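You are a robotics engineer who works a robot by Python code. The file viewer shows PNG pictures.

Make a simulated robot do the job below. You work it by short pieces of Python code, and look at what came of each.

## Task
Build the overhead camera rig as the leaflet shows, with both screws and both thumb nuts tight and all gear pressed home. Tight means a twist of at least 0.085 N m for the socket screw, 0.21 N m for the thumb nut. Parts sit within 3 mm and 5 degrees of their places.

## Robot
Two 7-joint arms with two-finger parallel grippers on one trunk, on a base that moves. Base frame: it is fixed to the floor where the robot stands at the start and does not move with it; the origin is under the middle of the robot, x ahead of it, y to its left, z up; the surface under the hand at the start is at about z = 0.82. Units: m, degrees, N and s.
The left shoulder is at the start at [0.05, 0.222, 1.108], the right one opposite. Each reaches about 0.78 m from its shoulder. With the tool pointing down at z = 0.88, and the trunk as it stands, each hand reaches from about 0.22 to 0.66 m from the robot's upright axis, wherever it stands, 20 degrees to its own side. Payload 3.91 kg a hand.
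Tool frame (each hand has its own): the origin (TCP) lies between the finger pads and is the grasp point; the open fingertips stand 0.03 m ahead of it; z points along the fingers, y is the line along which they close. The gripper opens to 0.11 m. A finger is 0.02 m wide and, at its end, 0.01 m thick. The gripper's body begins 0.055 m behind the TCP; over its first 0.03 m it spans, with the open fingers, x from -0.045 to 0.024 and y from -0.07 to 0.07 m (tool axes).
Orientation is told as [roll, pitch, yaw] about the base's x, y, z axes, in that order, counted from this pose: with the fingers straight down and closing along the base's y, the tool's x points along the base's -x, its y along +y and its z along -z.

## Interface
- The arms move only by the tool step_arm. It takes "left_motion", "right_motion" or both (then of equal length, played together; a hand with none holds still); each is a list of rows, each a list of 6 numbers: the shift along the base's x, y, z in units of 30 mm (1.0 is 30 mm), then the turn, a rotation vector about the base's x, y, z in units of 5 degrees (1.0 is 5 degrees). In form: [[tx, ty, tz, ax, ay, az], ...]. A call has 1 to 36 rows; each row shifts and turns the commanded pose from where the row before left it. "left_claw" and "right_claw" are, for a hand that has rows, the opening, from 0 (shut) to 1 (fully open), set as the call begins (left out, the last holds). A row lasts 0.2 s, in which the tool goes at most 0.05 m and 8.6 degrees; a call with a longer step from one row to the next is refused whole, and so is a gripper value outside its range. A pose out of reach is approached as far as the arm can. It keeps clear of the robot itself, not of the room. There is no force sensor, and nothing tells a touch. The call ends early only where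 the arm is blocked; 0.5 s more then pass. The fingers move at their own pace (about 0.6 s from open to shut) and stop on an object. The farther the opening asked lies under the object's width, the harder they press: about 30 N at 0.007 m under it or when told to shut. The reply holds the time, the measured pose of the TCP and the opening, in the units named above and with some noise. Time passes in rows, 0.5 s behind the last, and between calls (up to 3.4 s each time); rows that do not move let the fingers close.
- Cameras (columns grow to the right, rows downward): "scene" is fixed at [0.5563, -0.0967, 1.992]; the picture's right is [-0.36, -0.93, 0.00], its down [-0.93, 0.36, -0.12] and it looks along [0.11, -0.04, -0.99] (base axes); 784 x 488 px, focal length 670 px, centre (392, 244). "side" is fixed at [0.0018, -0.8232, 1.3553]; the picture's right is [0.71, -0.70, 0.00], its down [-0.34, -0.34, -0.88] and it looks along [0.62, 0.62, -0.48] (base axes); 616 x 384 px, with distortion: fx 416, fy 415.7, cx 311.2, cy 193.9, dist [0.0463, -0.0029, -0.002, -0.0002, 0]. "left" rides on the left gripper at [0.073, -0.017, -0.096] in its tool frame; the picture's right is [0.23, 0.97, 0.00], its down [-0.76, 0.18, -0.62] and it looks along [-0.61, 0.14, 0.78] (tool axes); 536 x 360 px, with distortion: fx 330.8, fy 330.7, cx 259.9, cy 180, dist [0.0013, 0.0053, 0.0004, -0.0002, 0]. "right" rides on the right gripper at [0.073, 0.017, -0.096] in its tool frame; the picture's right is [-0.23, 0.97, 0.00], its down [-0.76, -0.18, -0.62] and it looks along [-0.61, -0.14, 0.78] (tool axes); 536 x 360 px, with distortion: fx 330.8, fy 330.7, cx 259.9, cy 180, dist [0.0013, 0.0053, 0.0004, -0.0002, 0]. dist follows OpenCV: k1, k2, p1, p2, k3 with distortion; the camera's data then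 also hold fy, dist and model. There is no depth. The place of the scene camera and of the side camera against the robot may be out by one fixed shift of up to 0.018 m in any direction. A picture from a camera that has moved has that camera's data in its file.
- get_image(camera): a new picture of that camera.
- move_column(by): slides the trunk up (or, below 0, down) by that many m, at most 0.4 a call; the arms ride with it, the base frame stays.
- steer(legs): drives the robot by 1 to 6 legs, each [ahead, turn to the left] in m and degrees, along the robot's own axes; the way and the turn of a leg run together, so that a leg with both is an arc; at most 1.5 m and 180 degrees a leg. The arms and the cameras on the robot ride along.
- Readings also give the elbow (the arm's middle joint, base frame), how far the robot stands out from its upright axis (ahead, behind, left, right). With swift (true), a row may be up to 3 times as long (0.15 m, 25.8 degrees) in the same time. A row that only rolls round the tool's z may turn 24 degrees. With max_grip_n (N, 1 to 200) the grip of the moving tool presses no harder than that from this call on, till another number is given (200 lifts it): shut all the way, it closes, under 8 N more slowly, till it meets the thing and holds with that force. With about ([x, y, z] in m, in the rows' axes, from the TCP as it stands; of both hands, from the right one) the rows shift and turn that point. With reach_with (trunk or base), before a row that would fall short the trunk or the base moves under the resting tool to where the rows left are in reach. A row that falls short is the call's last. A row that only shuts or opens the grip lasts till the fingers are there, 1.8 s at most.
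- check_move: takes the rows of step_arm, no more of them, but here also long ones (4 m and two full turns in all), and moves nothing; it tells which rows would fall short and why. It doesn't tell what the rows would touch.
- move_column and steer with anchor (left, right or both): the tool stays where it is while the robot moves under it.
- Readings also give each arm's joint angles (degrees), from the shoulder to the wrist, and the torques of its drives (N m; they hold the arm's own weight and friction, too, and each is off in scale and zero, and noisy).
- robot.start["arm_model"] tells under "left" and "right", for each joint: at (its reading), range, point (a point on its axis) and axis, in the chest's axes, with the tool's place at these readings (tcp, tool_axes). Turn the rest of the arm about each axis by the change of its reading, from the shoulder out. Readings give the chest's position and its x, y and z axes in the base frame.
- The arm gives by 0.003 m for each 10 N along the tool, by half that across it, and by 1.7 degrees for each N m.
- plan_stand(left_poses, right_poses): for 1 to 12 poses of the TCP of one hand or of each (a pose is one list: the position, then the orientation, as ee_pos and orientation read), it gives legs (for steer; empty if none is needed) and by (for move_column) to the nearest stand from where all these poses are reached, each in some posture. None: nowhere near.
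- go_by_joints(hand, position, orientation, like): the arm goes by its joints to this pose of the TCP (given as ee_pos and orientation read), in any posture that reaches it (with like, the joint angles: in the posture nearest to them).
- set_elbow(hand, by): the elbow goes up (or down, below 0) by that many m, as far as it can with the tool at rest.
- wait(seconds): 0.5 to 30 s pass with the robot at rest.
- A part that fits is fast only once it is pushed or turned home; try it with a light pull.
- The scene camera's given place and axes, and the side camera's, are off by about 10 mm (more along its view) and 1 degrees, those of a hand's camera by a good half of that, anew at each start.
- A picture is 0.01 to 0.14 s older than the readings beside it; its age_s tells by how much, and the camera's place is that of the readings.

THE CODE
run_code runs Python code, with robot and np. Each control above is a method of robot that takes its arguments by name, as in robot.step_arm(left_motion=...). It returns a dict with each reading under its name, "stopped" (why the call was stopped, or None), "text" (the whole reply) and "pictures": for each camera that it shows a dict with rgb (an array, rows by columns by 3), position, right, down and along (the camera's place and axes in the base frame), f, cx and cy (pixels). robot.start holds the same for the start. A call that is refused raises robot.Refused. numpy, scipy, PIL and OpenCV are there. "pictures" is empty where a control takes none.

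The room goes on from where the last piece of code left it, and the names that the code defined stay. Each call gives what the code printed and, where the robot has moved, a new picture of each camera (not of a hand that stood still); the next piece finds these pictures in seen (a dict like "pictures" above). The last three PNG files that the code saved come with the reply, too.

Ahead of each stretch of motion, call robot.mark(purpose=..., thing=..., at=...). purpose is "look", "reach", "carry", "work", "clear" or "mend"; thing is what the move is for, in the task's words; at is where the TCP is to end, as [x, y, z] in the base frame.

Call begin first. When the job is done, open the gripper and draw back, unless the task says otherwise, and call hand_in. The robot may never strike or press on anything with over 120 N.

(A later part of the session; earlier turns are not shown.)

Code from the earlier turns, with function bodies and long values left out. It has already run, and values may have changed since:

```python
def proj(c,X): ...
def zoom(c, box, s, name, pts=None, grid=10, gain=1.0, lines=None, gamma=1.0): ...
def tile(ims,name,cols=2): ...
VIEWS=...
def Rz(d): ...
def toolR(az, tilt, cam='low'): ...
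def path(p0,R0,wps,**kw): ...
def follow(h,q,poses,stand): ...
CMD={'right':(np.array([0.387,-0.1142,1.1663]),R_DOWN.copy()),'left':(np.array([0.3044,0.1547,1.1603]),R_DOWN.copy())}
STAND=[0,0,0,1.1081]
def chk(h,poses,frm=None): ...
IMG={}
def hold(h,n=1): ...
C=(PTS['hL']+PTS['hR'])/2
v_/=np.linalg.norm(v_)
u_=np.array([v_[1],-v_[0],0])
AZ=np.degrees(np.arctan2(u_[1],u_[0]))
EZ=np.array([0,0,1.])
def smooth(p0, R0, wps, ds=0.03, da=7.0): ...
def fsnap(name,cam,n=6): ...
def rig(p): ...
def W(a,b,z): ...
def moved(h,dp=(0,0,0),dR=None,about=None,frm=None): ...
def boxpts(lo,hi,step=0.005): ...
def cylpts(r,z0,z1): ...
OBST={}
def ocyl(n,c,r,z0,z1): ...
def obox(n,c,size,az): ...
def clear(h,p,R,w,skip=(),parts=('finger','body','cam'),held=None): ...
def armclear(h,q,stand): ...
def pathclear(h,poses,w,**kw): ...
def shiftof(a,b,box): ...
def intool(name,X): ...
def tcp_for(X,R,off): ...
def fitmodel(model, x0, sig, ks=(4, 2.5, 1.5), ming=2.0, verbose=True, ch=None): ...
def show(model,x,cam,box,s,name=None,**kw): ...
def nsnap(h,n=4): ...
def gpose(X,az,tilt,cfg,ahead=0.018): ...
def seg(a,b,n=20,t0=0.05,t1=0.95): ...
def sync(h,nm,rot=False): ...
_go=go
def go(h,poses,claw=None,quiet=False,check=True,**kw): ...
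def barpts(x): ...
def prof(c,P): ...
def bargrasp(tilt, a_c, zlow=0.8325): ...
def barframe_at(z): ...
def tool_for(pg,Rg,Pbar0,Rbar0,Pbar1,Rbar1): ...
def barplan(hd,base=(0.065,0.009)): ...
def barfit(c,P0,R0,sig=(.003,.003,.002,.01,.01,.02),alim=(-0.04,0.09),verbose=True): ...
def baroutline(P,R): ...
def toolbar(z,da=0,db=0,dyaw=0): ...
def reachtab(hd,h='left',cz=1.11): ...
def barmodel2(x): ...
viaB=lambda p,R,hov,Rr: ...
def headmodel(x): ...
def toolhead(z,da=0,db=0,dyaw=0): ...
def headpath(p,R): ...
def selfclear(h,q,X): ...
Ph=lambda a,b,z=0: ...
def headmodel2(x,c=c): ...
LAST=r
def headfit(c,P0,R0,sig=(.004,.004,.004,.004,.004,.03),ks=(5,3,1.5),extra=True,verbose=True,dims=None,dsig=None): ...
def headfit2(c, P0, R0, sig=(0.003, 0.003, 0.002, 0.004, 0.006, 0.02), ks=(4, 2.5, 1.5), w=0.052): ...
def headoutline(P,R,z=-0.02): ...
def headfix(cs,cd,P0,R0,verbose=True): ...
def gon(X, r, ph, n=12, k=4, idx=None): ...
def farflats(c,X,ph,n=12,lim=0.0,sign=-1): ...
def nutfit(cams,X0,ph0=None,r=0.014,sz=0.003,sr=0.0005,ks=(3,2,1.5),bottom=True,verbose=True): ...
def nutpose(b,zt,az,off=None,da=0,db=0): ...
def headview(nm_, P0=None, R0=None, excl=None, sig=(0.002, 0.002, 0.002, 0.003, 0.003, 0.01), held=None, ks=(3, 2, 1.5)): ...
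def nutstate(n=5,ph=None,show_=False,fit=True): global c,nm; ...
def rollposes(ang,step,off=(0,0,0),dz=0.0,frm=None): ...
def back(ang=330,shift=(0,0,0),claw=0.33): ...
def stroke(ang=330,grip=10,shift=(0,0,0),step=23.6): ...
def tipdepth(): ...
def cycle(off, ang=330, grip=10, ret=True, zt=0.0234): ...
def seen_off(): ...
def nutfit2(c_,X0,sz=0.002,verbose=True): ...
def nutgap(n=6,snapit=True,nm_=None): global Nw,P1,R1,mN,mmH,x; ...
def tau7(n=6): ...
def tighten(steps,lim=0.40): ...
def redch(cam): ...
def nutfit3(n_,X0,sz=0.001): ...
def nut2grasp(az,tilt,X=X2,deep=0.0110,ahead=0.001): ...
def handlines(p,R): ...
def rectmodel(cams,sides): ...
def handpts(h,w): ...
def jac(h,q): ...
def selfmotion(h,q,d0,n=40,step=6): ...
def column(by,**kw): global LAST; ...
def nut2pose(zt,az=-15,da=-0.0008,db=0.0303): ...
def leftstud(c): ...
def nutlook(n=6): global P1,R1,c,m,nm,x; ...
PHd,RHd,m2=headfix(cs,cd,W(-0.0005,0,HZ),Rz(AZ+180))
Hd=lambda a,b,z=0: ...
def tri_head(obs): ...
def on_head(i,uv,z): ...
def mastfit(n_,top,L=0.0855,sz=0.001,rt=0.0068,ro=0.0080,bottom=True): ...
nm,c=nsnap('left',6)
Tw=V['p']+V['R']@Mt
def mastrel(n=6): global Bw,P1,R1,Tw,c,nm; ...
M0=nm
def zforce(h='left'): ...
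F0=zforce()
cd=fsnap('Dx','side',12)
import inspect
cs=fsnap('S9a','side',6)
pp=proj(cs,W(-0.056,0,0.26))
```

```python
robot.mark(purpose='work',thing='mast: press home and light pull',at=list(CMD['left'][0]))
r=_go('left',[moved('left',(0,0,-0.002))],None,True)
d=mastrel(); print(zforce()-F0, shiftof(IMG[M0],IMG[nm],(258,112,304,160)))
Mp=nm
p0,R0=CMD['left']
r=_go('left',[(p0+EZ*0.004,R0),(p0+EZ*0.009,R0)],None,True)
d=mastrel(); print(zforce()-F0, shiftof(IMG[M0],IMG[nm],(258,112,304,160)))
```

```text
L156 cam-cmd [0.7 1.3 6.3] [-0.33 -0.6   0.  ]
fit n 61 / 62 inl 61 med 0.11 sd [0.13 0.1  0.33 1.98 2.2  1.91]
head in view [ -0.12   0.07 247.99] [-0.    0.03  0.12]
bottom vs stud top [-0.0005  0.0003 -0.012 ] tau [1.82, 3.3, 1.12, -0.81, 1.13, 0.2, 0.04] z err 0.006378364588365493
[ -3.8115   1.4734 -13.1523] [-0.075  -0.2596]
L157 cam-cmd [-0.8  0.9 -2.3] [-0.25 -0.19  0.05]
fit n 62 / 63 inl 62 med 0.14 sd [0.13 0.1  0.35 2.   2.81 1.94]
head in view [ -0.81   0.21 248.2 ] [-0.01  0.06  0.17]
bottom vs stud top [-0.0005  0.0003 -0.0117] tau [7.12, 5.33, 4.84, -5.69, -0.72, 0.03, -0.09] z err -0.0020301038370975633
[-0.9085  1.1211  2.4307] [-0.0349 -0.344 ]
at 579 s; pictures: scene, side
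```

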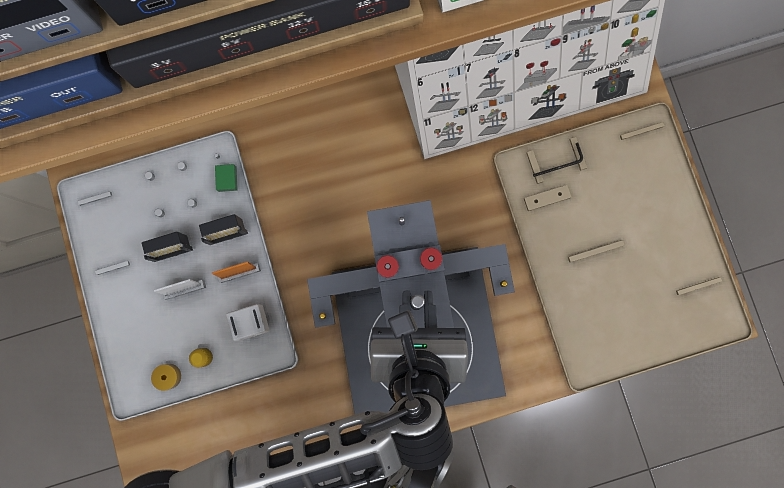

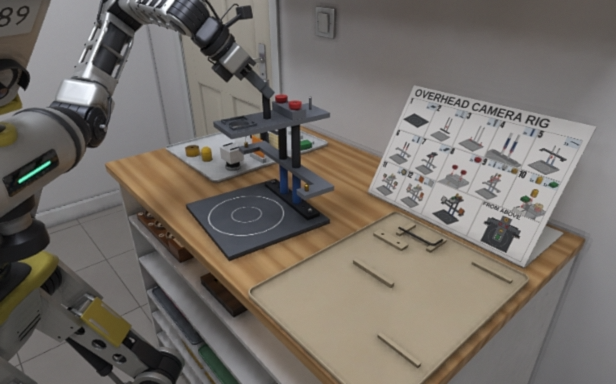

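```python
cs=fsnap('S9b','scene',8); cd=fsnap('S9c','side',8)
zoom(cs,(130,260,300,410),6,'a.png',grid=10)
zoom(cd,(170,110,290,185),8,'b.png',grid=10)
print([k for k in IMG.keys()][:60])
```

```text
['R1', 'R0', 'L0', 'S', 'D', 'R2', 'R3', 'R4', 'R5', 'S5', 'D5', 'R6', 'S6', 'R7', 'S7', 'D7', 'R8', 'S8', 'D8', 'R9', 'R10', 'R11', 'R12', 'D12', 'R13', 'S13', 'D13', 'R14', 'R15', 'R16', 'R17', 'R18', 'R19', 'D19', 'S19', 'R20', 'D20', 'R21', 'R22', 'R23', 'R24', 'R25', 'R26', 'Sx', 'R27', 'R28', 'R29', 'R30', 'R31', 'R32', 'R33', 'R34', 'R35', 'R36', 'R37', 'R38', 'R39', 'R40', 'R41', 'R42']
at 579 s; pictures: a.png, b.png
```

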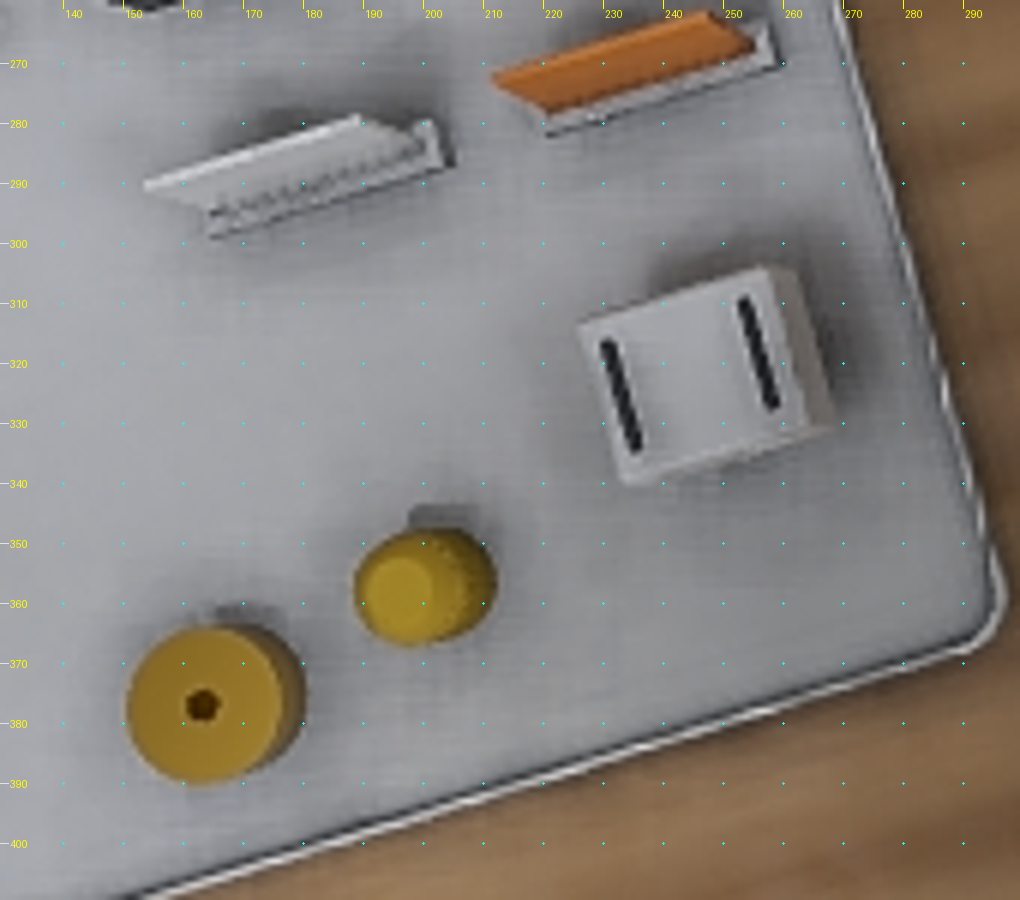

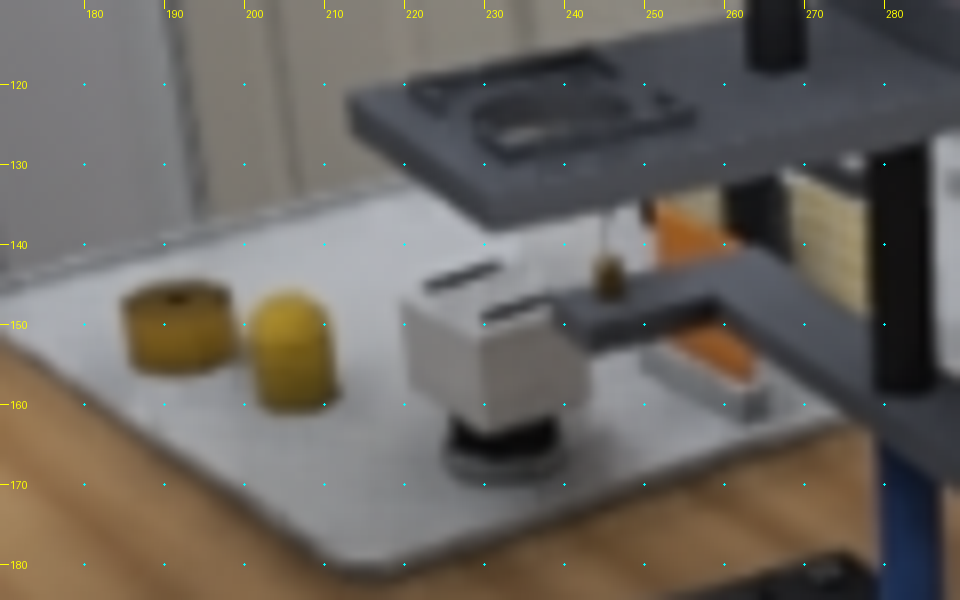

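```python
def cammodel(x):
    P=barpts(x); a,b,h=x[4:7]
    S_=[seg(P(a,-b),P(a,b),20),seg(P(-a,-b),P(-a,b),20),seg(P(-a,b),P(a,b),20),seg(P(-a,-b,-h),P(a,-b,-h),20),seg(P(-a,-b),P(a,-b),20)]
    D_=[seg(P(-a,b),P(-a,b,-h),10),seg(P(-a,b,-h),P(-a,-b,-h),6,0.05,0.4),seg(P(-a,-b,-h),P(a,-b,-h),10),seg(P(-a,-b),P(a,-b),6,0.05,0.5),seg(P(-a,b),P(-a,-b),10),seg(P(a,-b,-h/2),P(a,-b,-h),6)]
    return [(cs,e,0) for e in S_]+[(cd,e,0) for e in D_]
xC=fitmodel(cammodel,[0.661,0.140,0.888,np.radians(-4.6),0.0225,0.0275,0.036],[.003,.003,.003,.05,.002,.002,.004],ks=(2.5,2,1.5),ming=1.0)
print(xC,np.degrees(xC[3]))
tile([show(cammodel,xC,cs,(215,290,285,350),8),show(cammodel,xC,cd,(200,125,270,185),8)],'a.png',2)
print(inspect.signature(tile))
q0=np.array(LAST['left_joint angles']); print(q0,STAND)
Xc=np.array([xC[0],xC[1],xC[2]]); Xp=W(-0.125,0,0.229+0.040)
for az,t in [(-4.6,0),(-4.6,15),(-4.6,25),(175.4,0),(175.4,-15),(85.4,0),(265.4,0)]:
    R=toolR(az,t,'up'); R2=Rz(AZ+4.6)@R
    p1=Xc-EZ*0.02-R[:,2]*0.018; p2=Xp-EZ*0.02-R2[:,2]*0.018
    ps=smooth(*CMD['left'],[(CMD['left'][0]+EZ*0.08,CMD['left'][1]),(p1+EZ*0.15,R),(p1,R),(p1+EZ*0.28,R),(p2+EZ*0.05,R2),(p2,R2)])
    Q,E=follow('left',q0,ps,STAND); i=int(np.argmin([np.linalg.norm(p-p1) for p,_ in ps]))
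    print(az,t,'maxE %.4f'%E.max(),Q[i].round(),Q[-1].round())
```

```text
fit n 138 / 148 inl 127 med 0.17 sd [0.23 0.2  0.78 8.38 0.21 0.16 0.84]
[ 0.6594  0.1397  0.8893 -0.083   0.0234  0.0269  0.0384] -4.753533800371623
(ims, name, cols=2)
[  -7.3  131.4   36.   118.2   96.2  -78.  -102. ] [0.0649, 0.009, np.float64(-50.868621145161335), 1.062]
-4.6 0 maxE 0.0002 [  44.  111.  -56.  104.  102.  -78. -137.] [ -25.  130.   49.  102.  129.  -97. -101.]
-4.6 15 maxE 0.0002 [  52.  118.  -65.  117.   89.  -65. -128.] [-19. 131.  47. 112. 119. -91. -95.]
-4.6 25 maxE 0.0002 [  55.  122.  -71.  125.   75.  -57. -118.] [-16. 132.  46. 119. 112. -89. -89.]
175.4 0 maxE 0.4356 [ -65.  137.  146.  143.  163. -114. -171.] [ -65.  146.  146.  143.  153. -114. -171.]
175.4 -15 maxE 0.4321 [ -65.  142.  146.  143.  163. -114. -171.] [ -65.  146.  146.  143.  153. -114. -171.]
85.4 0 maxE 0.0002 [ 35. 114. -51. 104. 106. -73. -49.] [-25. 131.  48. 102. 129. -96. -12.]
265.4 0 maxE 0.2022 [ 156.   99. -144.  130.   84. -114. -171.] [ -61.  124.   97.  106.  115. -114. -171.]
at 579 s; pictures: a.png
```

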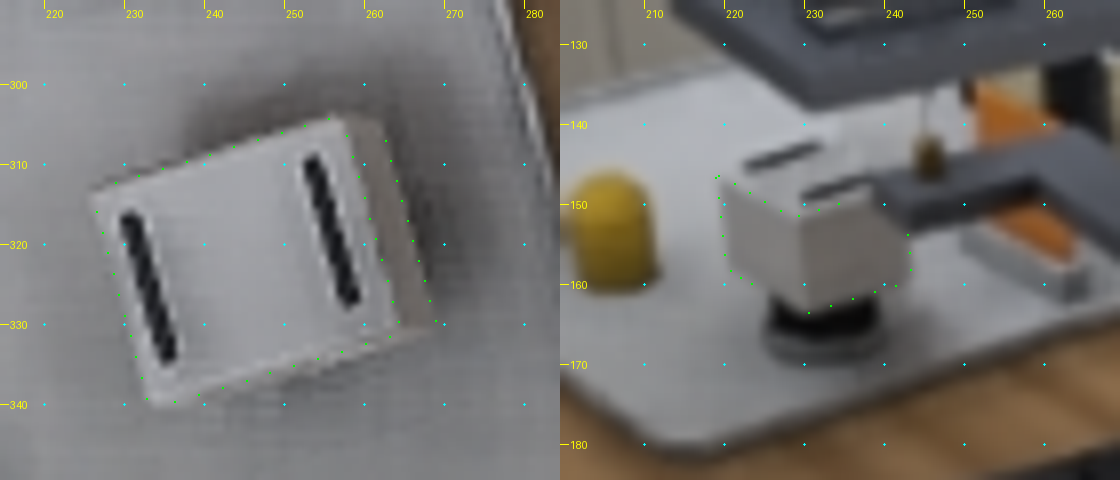

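```python
print(rig(PHd))
mc=Hd(0.056,0,0); ocyl('mast',mc[:2],0.009,C[2]+0.229,C[2]+0.315)
print('mast top',rig(Tw))
p0,R0=CMD['left']; p0=p0-EZ*0.001
RC=toolR(-4.75,0,'up'); XC=np.array(xC[:3]); pC=XC+EZ*0.003
ps=smooth(p0,R0,[(p0-R0[:,2]*0.035+EZ*0.015,R0),(p0-R0[:,2]*0.05+EZ*0.02+v_*0.07,toolR(-18,32,'up')),(pC+EZ*0.16-v_*0.03-u_*0.03,toolR(-6,6,'up')),(pC+EZ*0.075,RC)])
print(len(ps),pathclear('left',ps[1:],0.075),[clear('left',*p,0.075) for p in ps[:4]],chk('left',ps))
Q,E=follow('left',np.array(LAST['left_joint angles']),ps,STAND); print(Q[-1].round(),E.max(),[armclear('left',q,STAND) for q in Q[::4]])
print(clear('left',pC,RC,0.075,skip=('camera',)))
```

```text
[ -0.1   -0.85 248.69]
mast top [-56.74  -0.04 314.53]
15 ((0.0279, 'finger', 'mast'), 1) [(0.026, 'finger', 'mast'), (0.0306, 'finger', 'mast'), (0.0279, 'finger', 'mast'), (0.0388, 'finger', 'mast')] True
[  41.  114.  -41.  101.  108.  -89. -139.] 0.0001320067489158238 [(0.1718, 'fore', 'mast'), (0.2076, 'upper', 'table'), (0.2076, 'upper', 'table'), (0.1694, 'fore', 'shelf')]
(0.0329, 'finger', 'yellow')
at 579 s; pictures: scene, side
```

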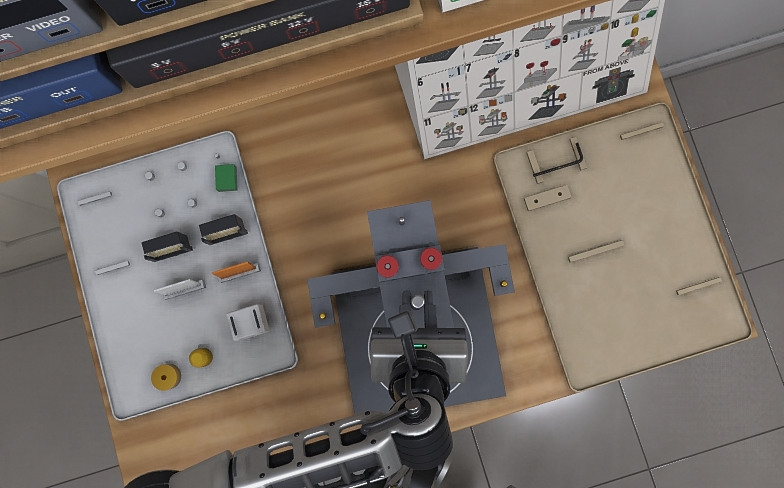

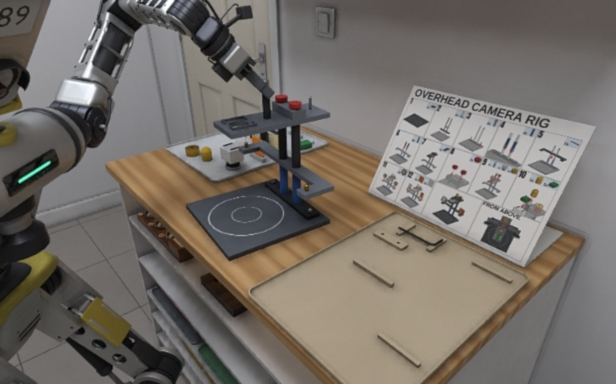

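```python
robot.mark(purpose='clear',thing='mast',at=list(ps[2][0]))
go('left',[(p0,R0)]*3+ps[:2],claw=0.68,quiet=True,check=False)
robot.mark(purpose='reach',thing='white camera',at=list(pC))
go('left',ps[2:])
nm,c=nsnap('left',6); N1=nm; c1=c
zoom(c,(0,0,536,360),2,'a.png',grid=0,pts=proj(c,[barpts(xC)(a*xC[4],b*xC[5]) for a in(1,-1) for b in (1,-1)]))
```

```text
t=584.1 left cmd [0.6594 0.1397 0.9673] meas-cmd [ 0.7  1.2 -1.2] [ 0.11  0.09 -0.15] fk-cmd [ 0.1  1.4 -0.3] [ 0.04  0.14 -0.22] open 0.0747
   q [  44.5  112.9  -43.1  101.1  106.6  -90.6 -138.9] tau [3.2, 8.3, 5.59, -2.17, -0.11, 0.14, 0.03] chest z 1.065 stopped: None
L158 cam-cmd [ 0.1  1.8 -0.1] [ 0.12  0.08 -0.12]
at 584 s; pictures: scene, left, side, a.png
```

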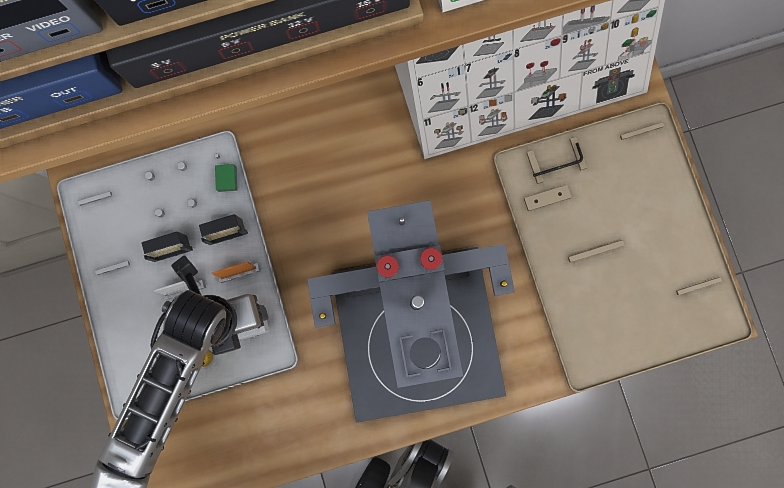

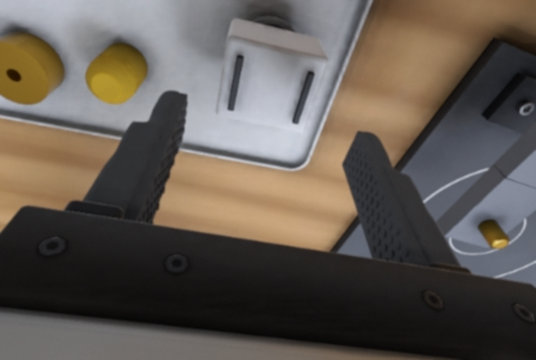

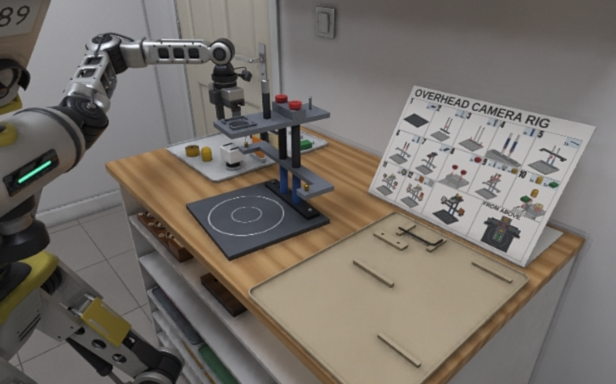

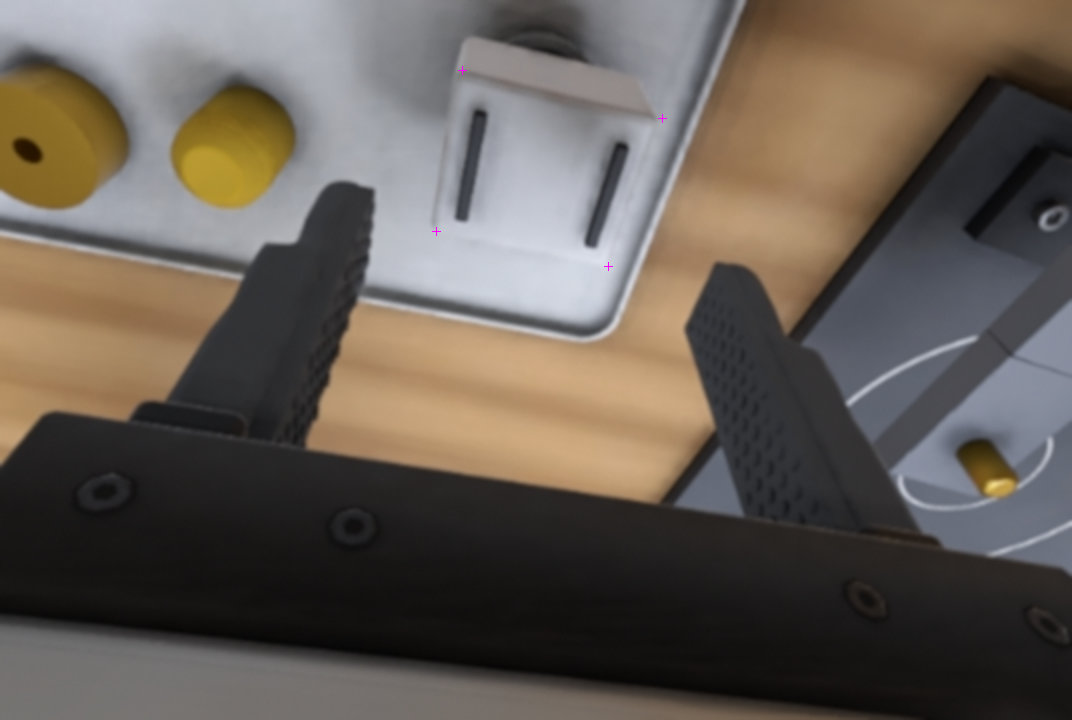

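```python
cs2=fsnap('S9d','scene',10); cd2=fsnap('S9e','side',10)
zoom(c1,(200,0,350,145),7,'a.png',grid=10,gamma=1.5)
zoom(cs2,(385,280,470,395),9,'b.png',grid=10,gamma=0.7,pts=proj(cs2,[Hd(0.125+a*0.025,b*0.02825,-0.0155) for a in(1,-1) for b in(1,-1)]+[Hd(0.056,0,0.0655)]))
zoom(cd2,(205,65,335,150),8,'c.png',grid=10,gamma=0.7)
```

```text
at 584 s; pictures: a.png, b.png, c.png
```

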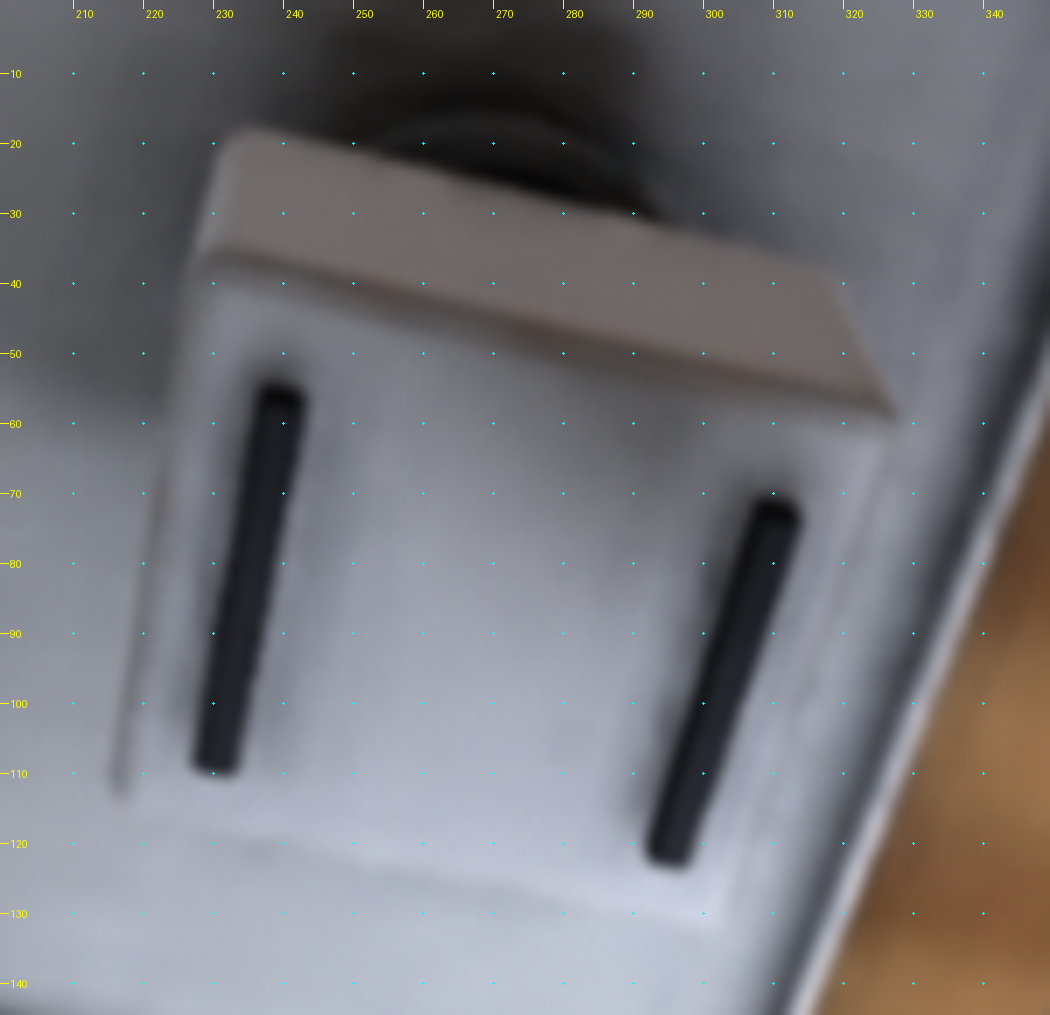

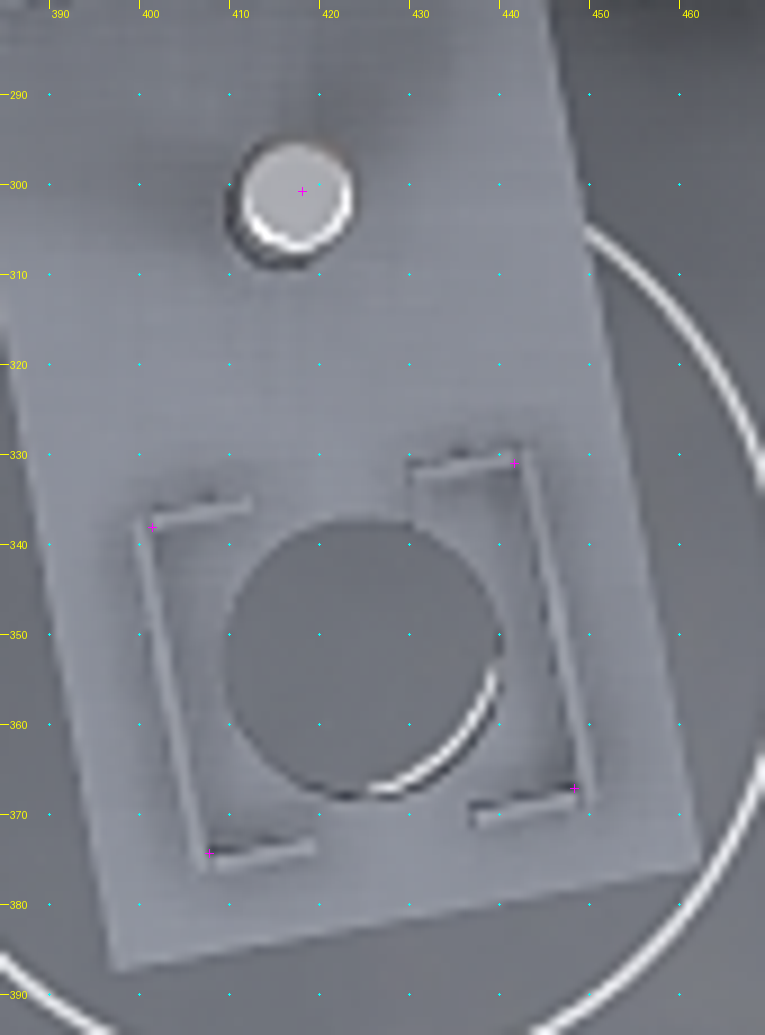

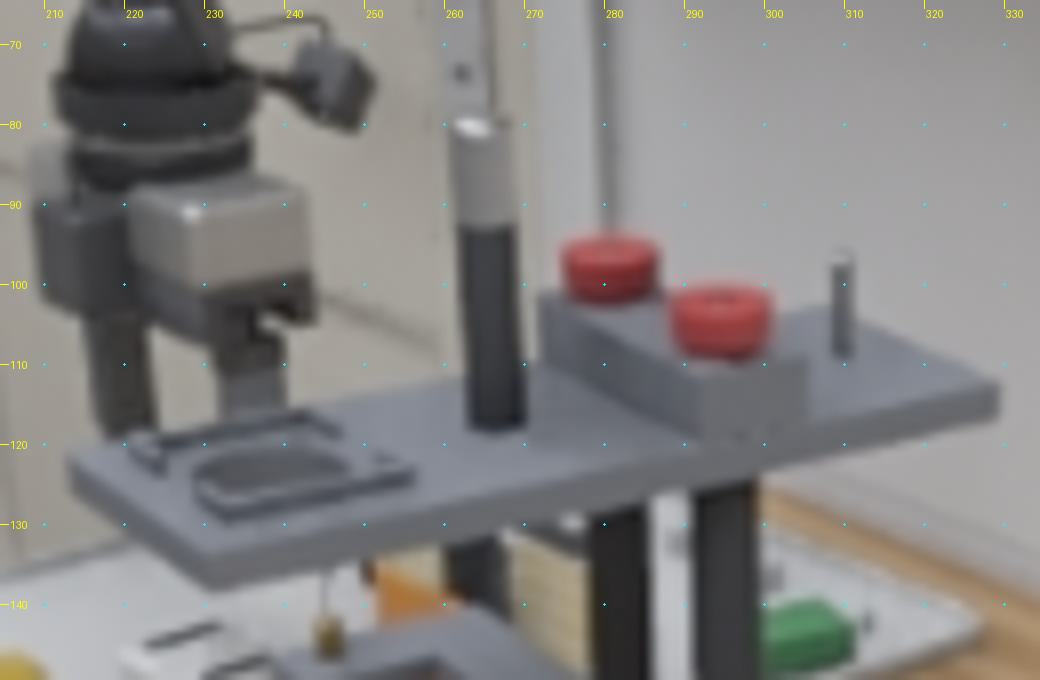

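```python
def cam_edges(P,a,b,h,rb,rl,rh,rw=0.0015):
    E=dict(farbot=seg(P(a,-b,-h),P(a,b,-h),20,0.08,0.92),fartop=seg(P(a,-b),P(a,b),20,.08,.92),vr=seg(P(a,-b),P(a,-b,-h),8,.15,.85),vl=seg(P(a,b),P(a,b,-h),8,.15,.85))
    for s_ in(1,-1):
        E['ro%d'%s_]=seg(P(-rl,s_*(rb+rw),rh),P(rl,s_*(rb+rw),rh),15,.1,.9); E['ri%d'%s_]=seg(P(-rl,s_*(rb-rw),0),P(rl,s_*(rb-rw),0),15,.1,.9)
        E['rn%d'%s_]=seg(P(-rl,s_*(rb-rw),rh),P(-rl,s_*(rb+rw),rh),3,.3,.7); E['rf%d'%s_]=seg(P(rl,s_*(rb-rw),0),P(rl,s_*(rb+rw),0),3,.3,.7)
    return E
def cammodel2(x):
    P=barpts(x); E=cam_edges(P,*x[4:10],x[10]); dd=x[11:14]
    return cammodel(x)+[(c1,e+dd,0) for k,e in E.items()]
x2=fitmodel(cammodel2,list(xC)+[0.0197,0.016,0.003,0.0015,0,0,0],[.003,.003,.003,.05,.002,.002,.004,.002,.002,.001,.0005,.001,.001,.001],ks=(4,2.5,1.5),ming=1.0)
print(np.round(x2*1000,1),np.degrees(x2[3]))
show(cammodel2,x2,c1,(200,0,350,145),7,'a.png',gamma=1.3)
```

```text
fit n 264 / 276 inl 243 med 0.20 sd [0.22 0.2  0.71 3.03 0.17 0.13 0.46 0.13 0.16 0.53 0.05 0.44 0.22 1.45]
[658.8 137.7 888.3 -80.5  24.3  25.   35.4  19.4  15.5   3.    1.9   0.5   3.1   2.7] -4.614758108442098
at 584 s; pictures: a.png
```

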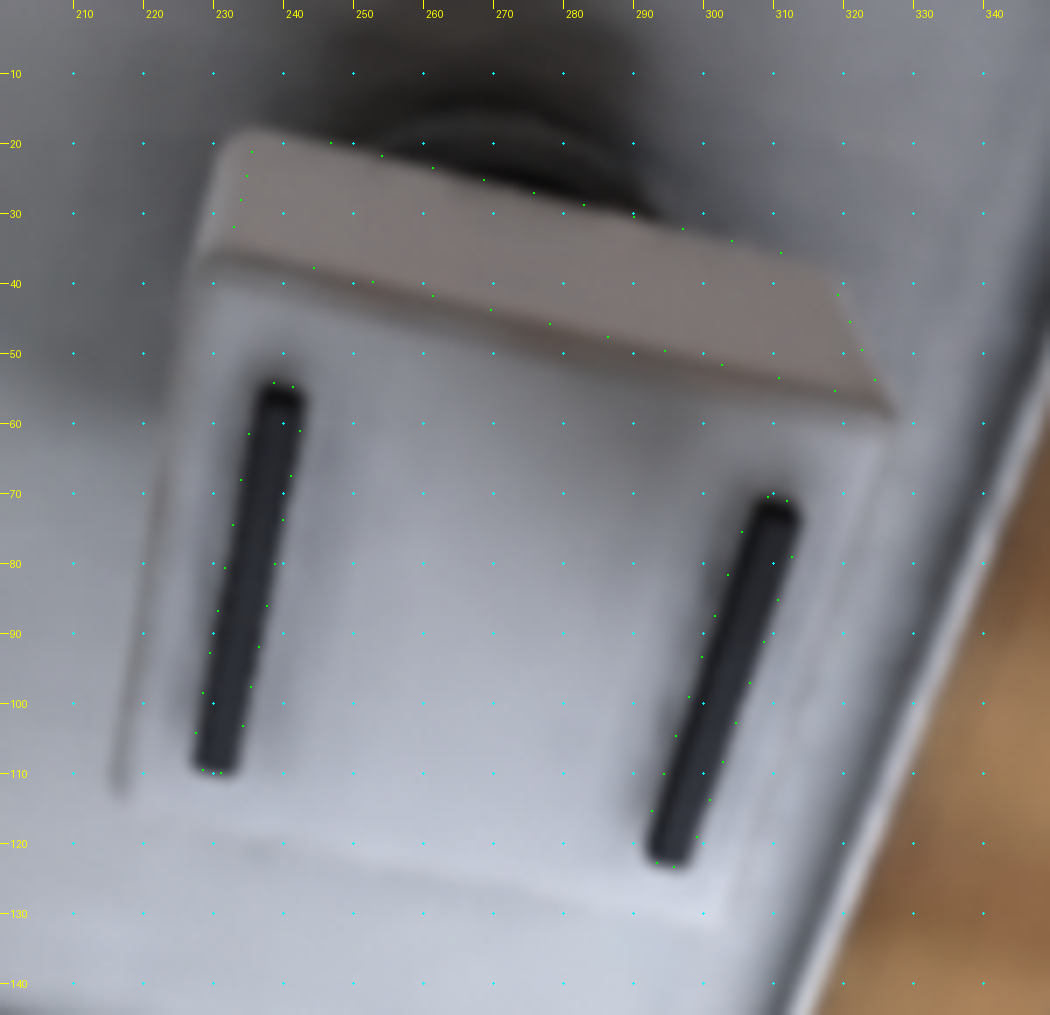

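```python
RC=toolR(-4.65,0,'up'); pC=np.array([0.6592,0.1398,0.8925])
go('left',path(*CMD['left'],[(pC,RC)],ds=0.02))
nm,c=nsnap('left',6); N2=nm; c2=c
def camhand(c_,x0,sig,keys=None,ks=(4,2.5,1.5),verbose=True):
    m=lambda x:[(c_,e,0) for k,e in cam_edges(barpts(x),*x[4:11]).items() if keys is None or k in keys]
    x=fitmodel(m,x0,sig,ks=ks,ming=1.0,verbose=verbose); return x,m
x3,m3=camhand(c2,[0.6593,0.1408,0.890,-0.0805,0.0238,0.0268,0.036,0.0194,0.0155,0.003,0.0017],[.002,.002,.001,.02,.001,.0005,.002,.001,.001,.0005,.0005])
print(np.round(x3*1000,1),intool(N2,x3[:3]))
show(m3,x3,c2,(130,20,420,260),4,'a.png',gamma=1.0)
```

```text
t=585.2 left cmd [0.6592 0.1398 0.8925] meas-cmd [ 0.3  1.2 -1. ] [ 0.1  -0.01 -0.25] fk-cmd [-1.1  0.9 -0.9] [ 0.08  0.07 -0.17] open 0.0747
   q [  43.6  111.7  -55.4  104.3  103.   -77.2 -137.8] tau [2.51, 7.71, 6.08, -1.86, -0.22, 0.12, 0.04] chest z 1.065 stopped: None
L159 cam-cmd [-0.8  1.7 -0.1] [ 0.11 -0.06 -0.15]
fit n 126 / 128 inl 120 med 0.07 sd [0.85 0.17 1.15 1.8  0.31 0.32 0.45 0.22 0.22 0.25 0.04]
[659.4 141.  890.4 -79.4  25.4  27.7  35.4  19.6  16.1   2.2   1.9] [0.0007 0.     0.0013]
at 585 s; pictures: scene, left, side, a.png
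```

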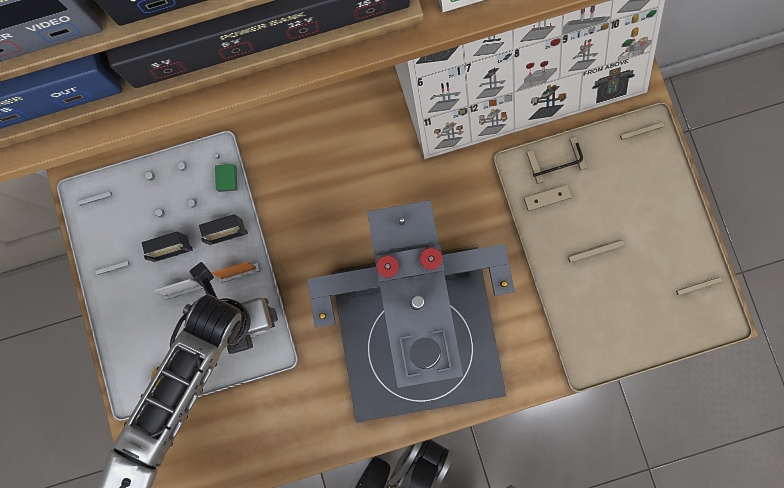

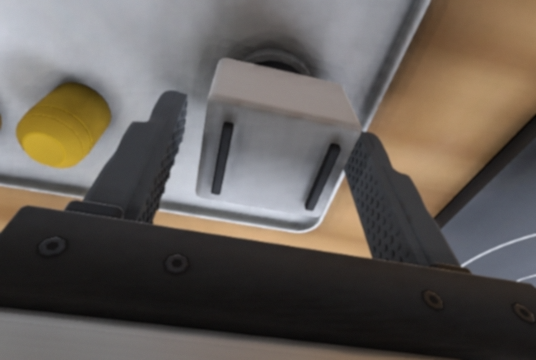

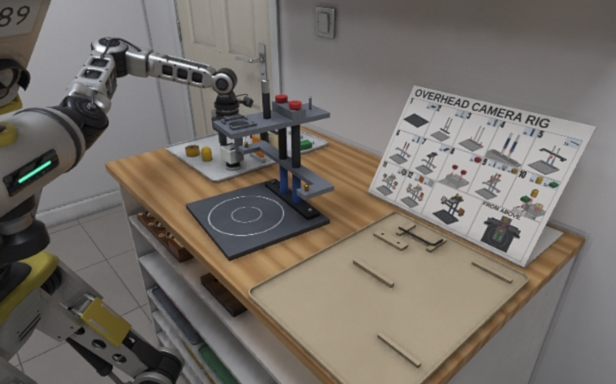

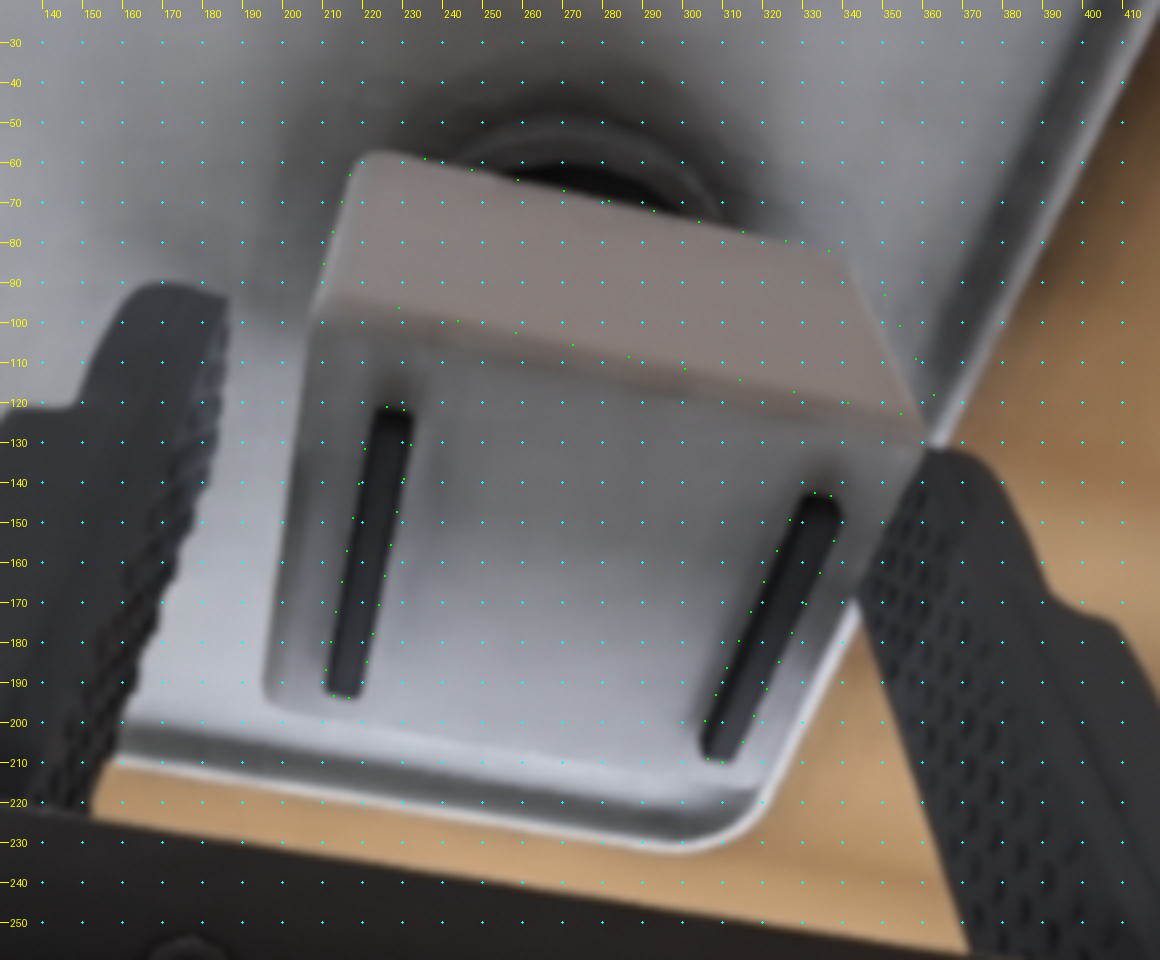

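```python
go('left',hold('left'),claw=0.0,max_grip_n=200)
nm,c=nsnap('left',6); N3=nm; c3=c
x4,m4=camhand(c3,x3,[.002,.002,.001,.02,.0001,.0001,.0001,.0001,.0001,.0001,.0001],keys=['farbot','ro1','ri1','rn1','rf1','ro-1','ri-1','rn-1','rf-1'])
print(np.round(x4*1000,1),intool(N3,x4[:3]))
del OBST['camera']
heldC=np.vstack([boxpts([-.025,-.0275,0.001],[.025,.0275,0.038]),cylpts(0.02,0.038,0.068)])
RP=toolR(AZ,0,'up'); pP=Hd(0.125,0,0); pP[2]=C[2]+0.229+0.014+0.065
p0,R0=CMD['left']
ps=smooth(p0,R0,[(p0+EZ*0.02,R0),(p0+EZ*0.05,R0),(np.r_[(p0*0.85+pP*0.15)[:2],pP[2]-0.07],toolR(-6,0,'up')),(np.r_[(p0*0.42+pP*0.58)[:2],pP[2]+0.02],toolR(-9,0,'up')),(pP+EZ*0.012+v_*0.02,RP),(pP,RP)])
print(len(ps),pathclear('left',ps[2:],0.054,held=heldC),chk('left',ps))
Q,E=follow('left',np.array(LAST['left_joint angles']),ps,STAND); print(Q[-1].round(),E.max())
```

```text
t=586.2 left cmd [0.6592 0.1398 0.8925] meas-cmd [ 0.5  1.3 -0.9] [ 0.1  -0.01 -0.35] fk-cmd [-0.8  1.1 -0. ] [ 0.07 -0.07 -0.13] open 0.0559
   q [  43.6  111.8  -55.3  104.3  103.   -77.2 -137.8] tau [2.96, 8.19, 5.89, -1.96, -0.07, 0.07, -0.02] chest z 1.065 stopped: None
L160 cam-cmd [-0.6  1.8 -0. ] [ 0.1  -0.09 -0.14]
fit n 92 / 92 inl 92 med 0.07 sd [0.19 0.05 0.3  2.1  0.09 0.1  0.1  0.06 0.07 0.09 0.03]
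[659.6 141.  890.7 -80.4  25.4  27.7  35.4  19.6  16.1   2.2   1.9] [0.0007 0.0002 0.0015]
16 ((0.006, 'held', 'pocket'), 13) True
[ -22.  135.   48.   95.  133. -101. -105.] 0.00014390130881437565
at 586 s; pictures: scene, left, side
```

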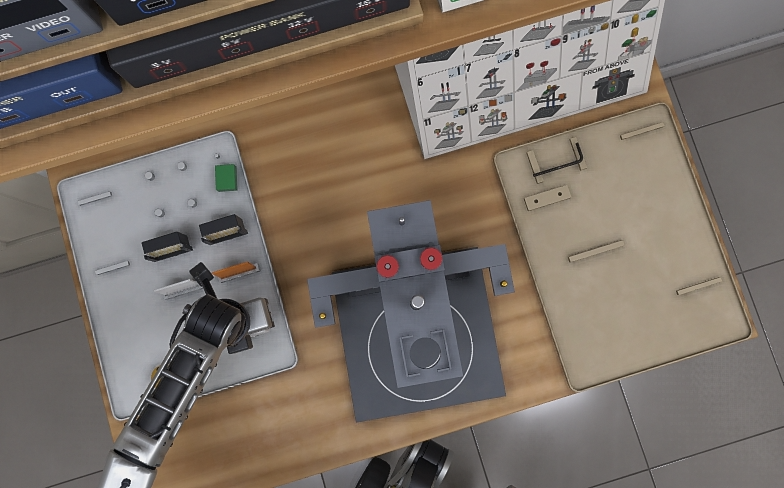

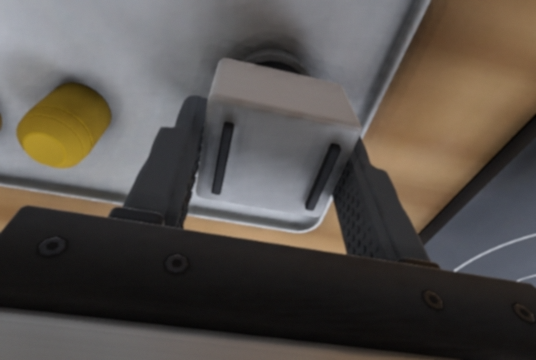

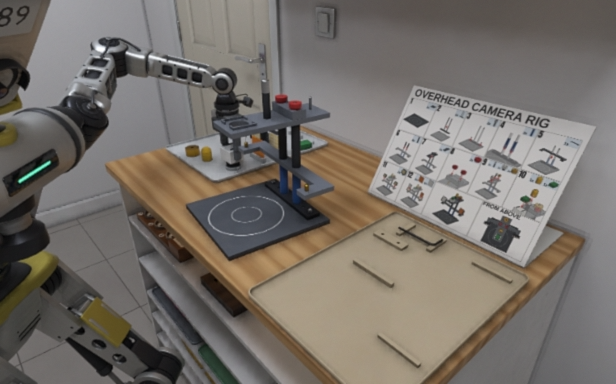

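```python
pP[2]+=0.004
ps=smooth(p0,R0,[(p0+EZ*0.02,R0),(p0+EZ*0.05,R0),(np.r_[(p0*0.85+pP*0.15)[:2],pP[2]-0.07],toolR(-6,0,'up')),(np.r_[(p0*0.42+pP*0.58)[:2],pP[2]+0.02],toolR(-9,0,'up')),(pP+EZ*0.012+v_*0.02,RP),(pP,RP)],ds=0.027)
robot.mark(purpose='carry',thing='white camera',at=list(pP-EZ*0.044))
go('left',[(p0+EZ*0.006,R0)]+ps)
nm,c=nsnap('left',8); N4=nm; c4=c; cd3=fsnap('S9f','side',8)
print(shiftof(IMG[N3],IMG[N4],(215,105,345,205)))
zoom(c4,(100,0,460,240),3,'a.png',grid=20,gamma=0.7,pts=proj(c4,[Hd(0.125+a*0.025,b*0.029,-0.0155) for a in(1,-1) for b in(1,-1)]+[Hd(0.056,0,0.0655)]))
zoom(cd3,(195,55,305,150),8,'b.png',grid=10,gamma=0.7)
```

```text
t=590.5 left cmd [ 0.5129 -0.1144  1.1433] meas-cmd [-0.4  1.  -0.7] [ 0.15 -0.24 -0.13] fk-cmd [-0.4  2.  -0.1] [ 0.26 -0.19 -0.09] open 0.0559
   q [ -16.5  138.4   39.8   94.7  137.2  -97.7 -108.6] tau [8.39, 4.03, 4.43, -4.75, -0.15, 0.09, -0.04] chest z 1.0639 stopped: None
L161 cam-cmd [-0.4  1.8 -0.9] [ 0.21 -0.23 -0.02]
[ 0.113  -0.6497]
at 590 s; pictures: scene, left, side, a.png, b.png
```

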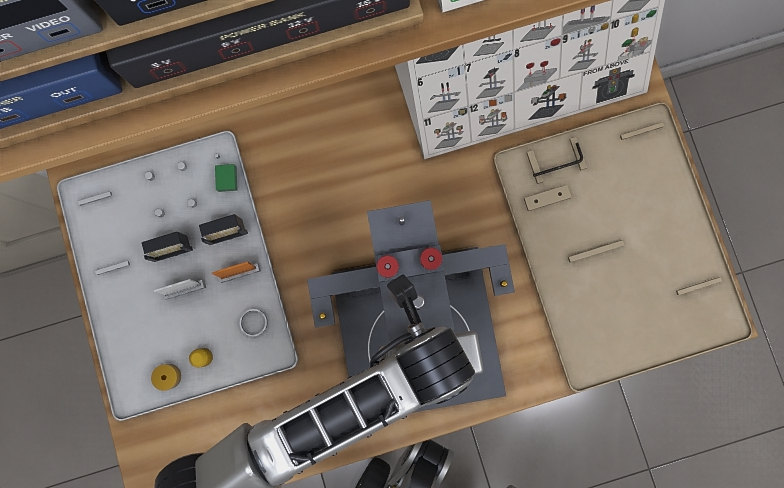

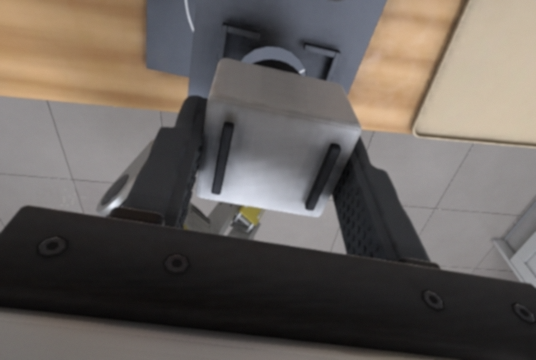

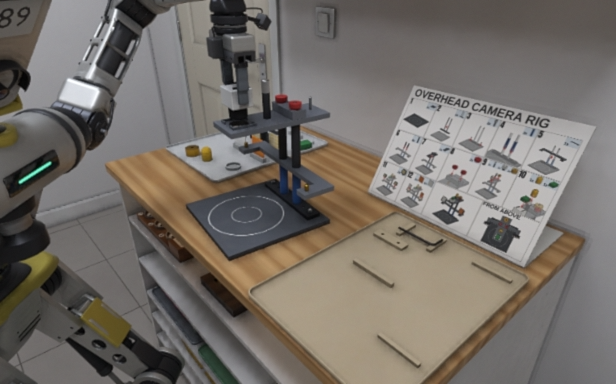

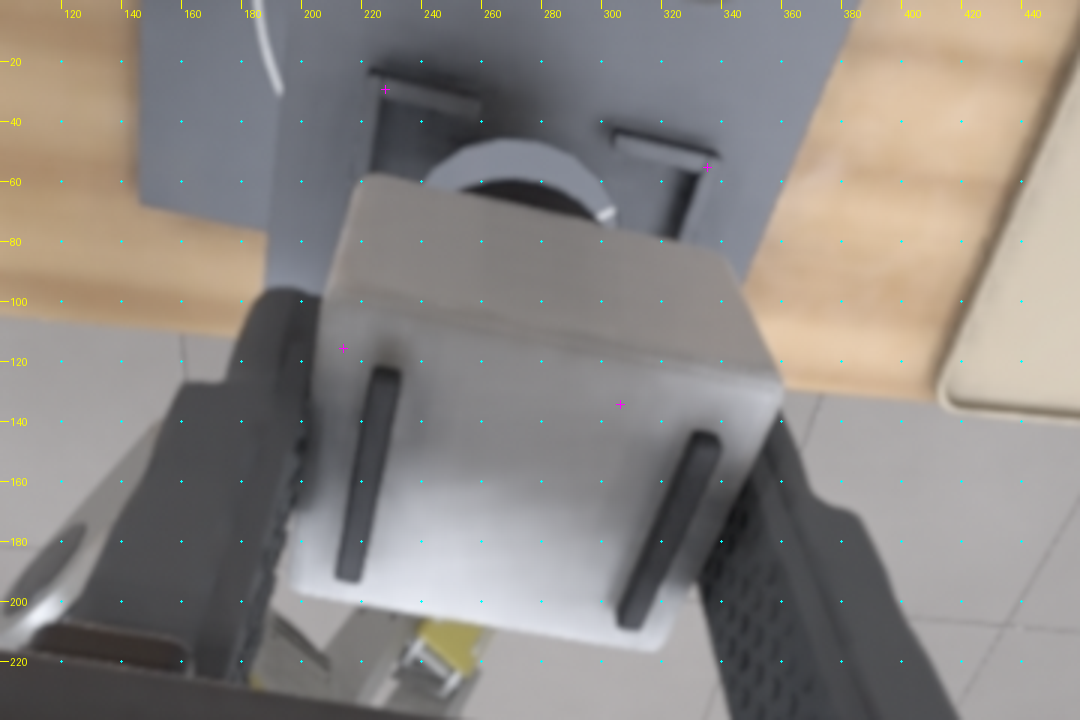

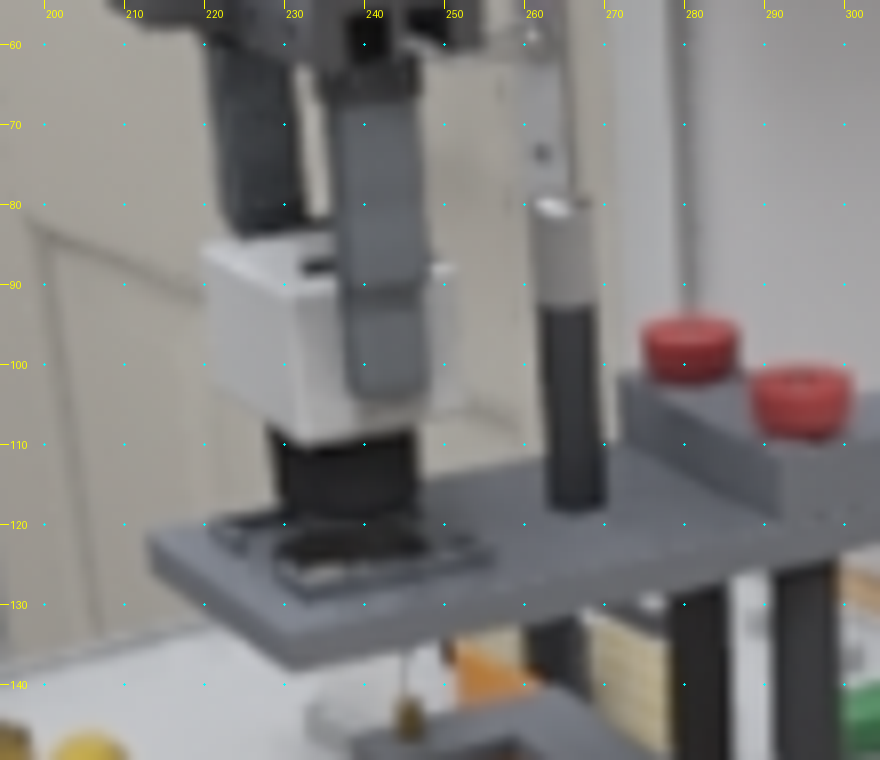

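```python
zoom(c4,(205,5,355,105),7,'a.png',grid=10,gamma=0.8)
zoom(c4,(180,45,380,230),5,'b.png',grid=10,gamma=1.2)
```

```text
at 590 s; pictures: a.png, b.png
```

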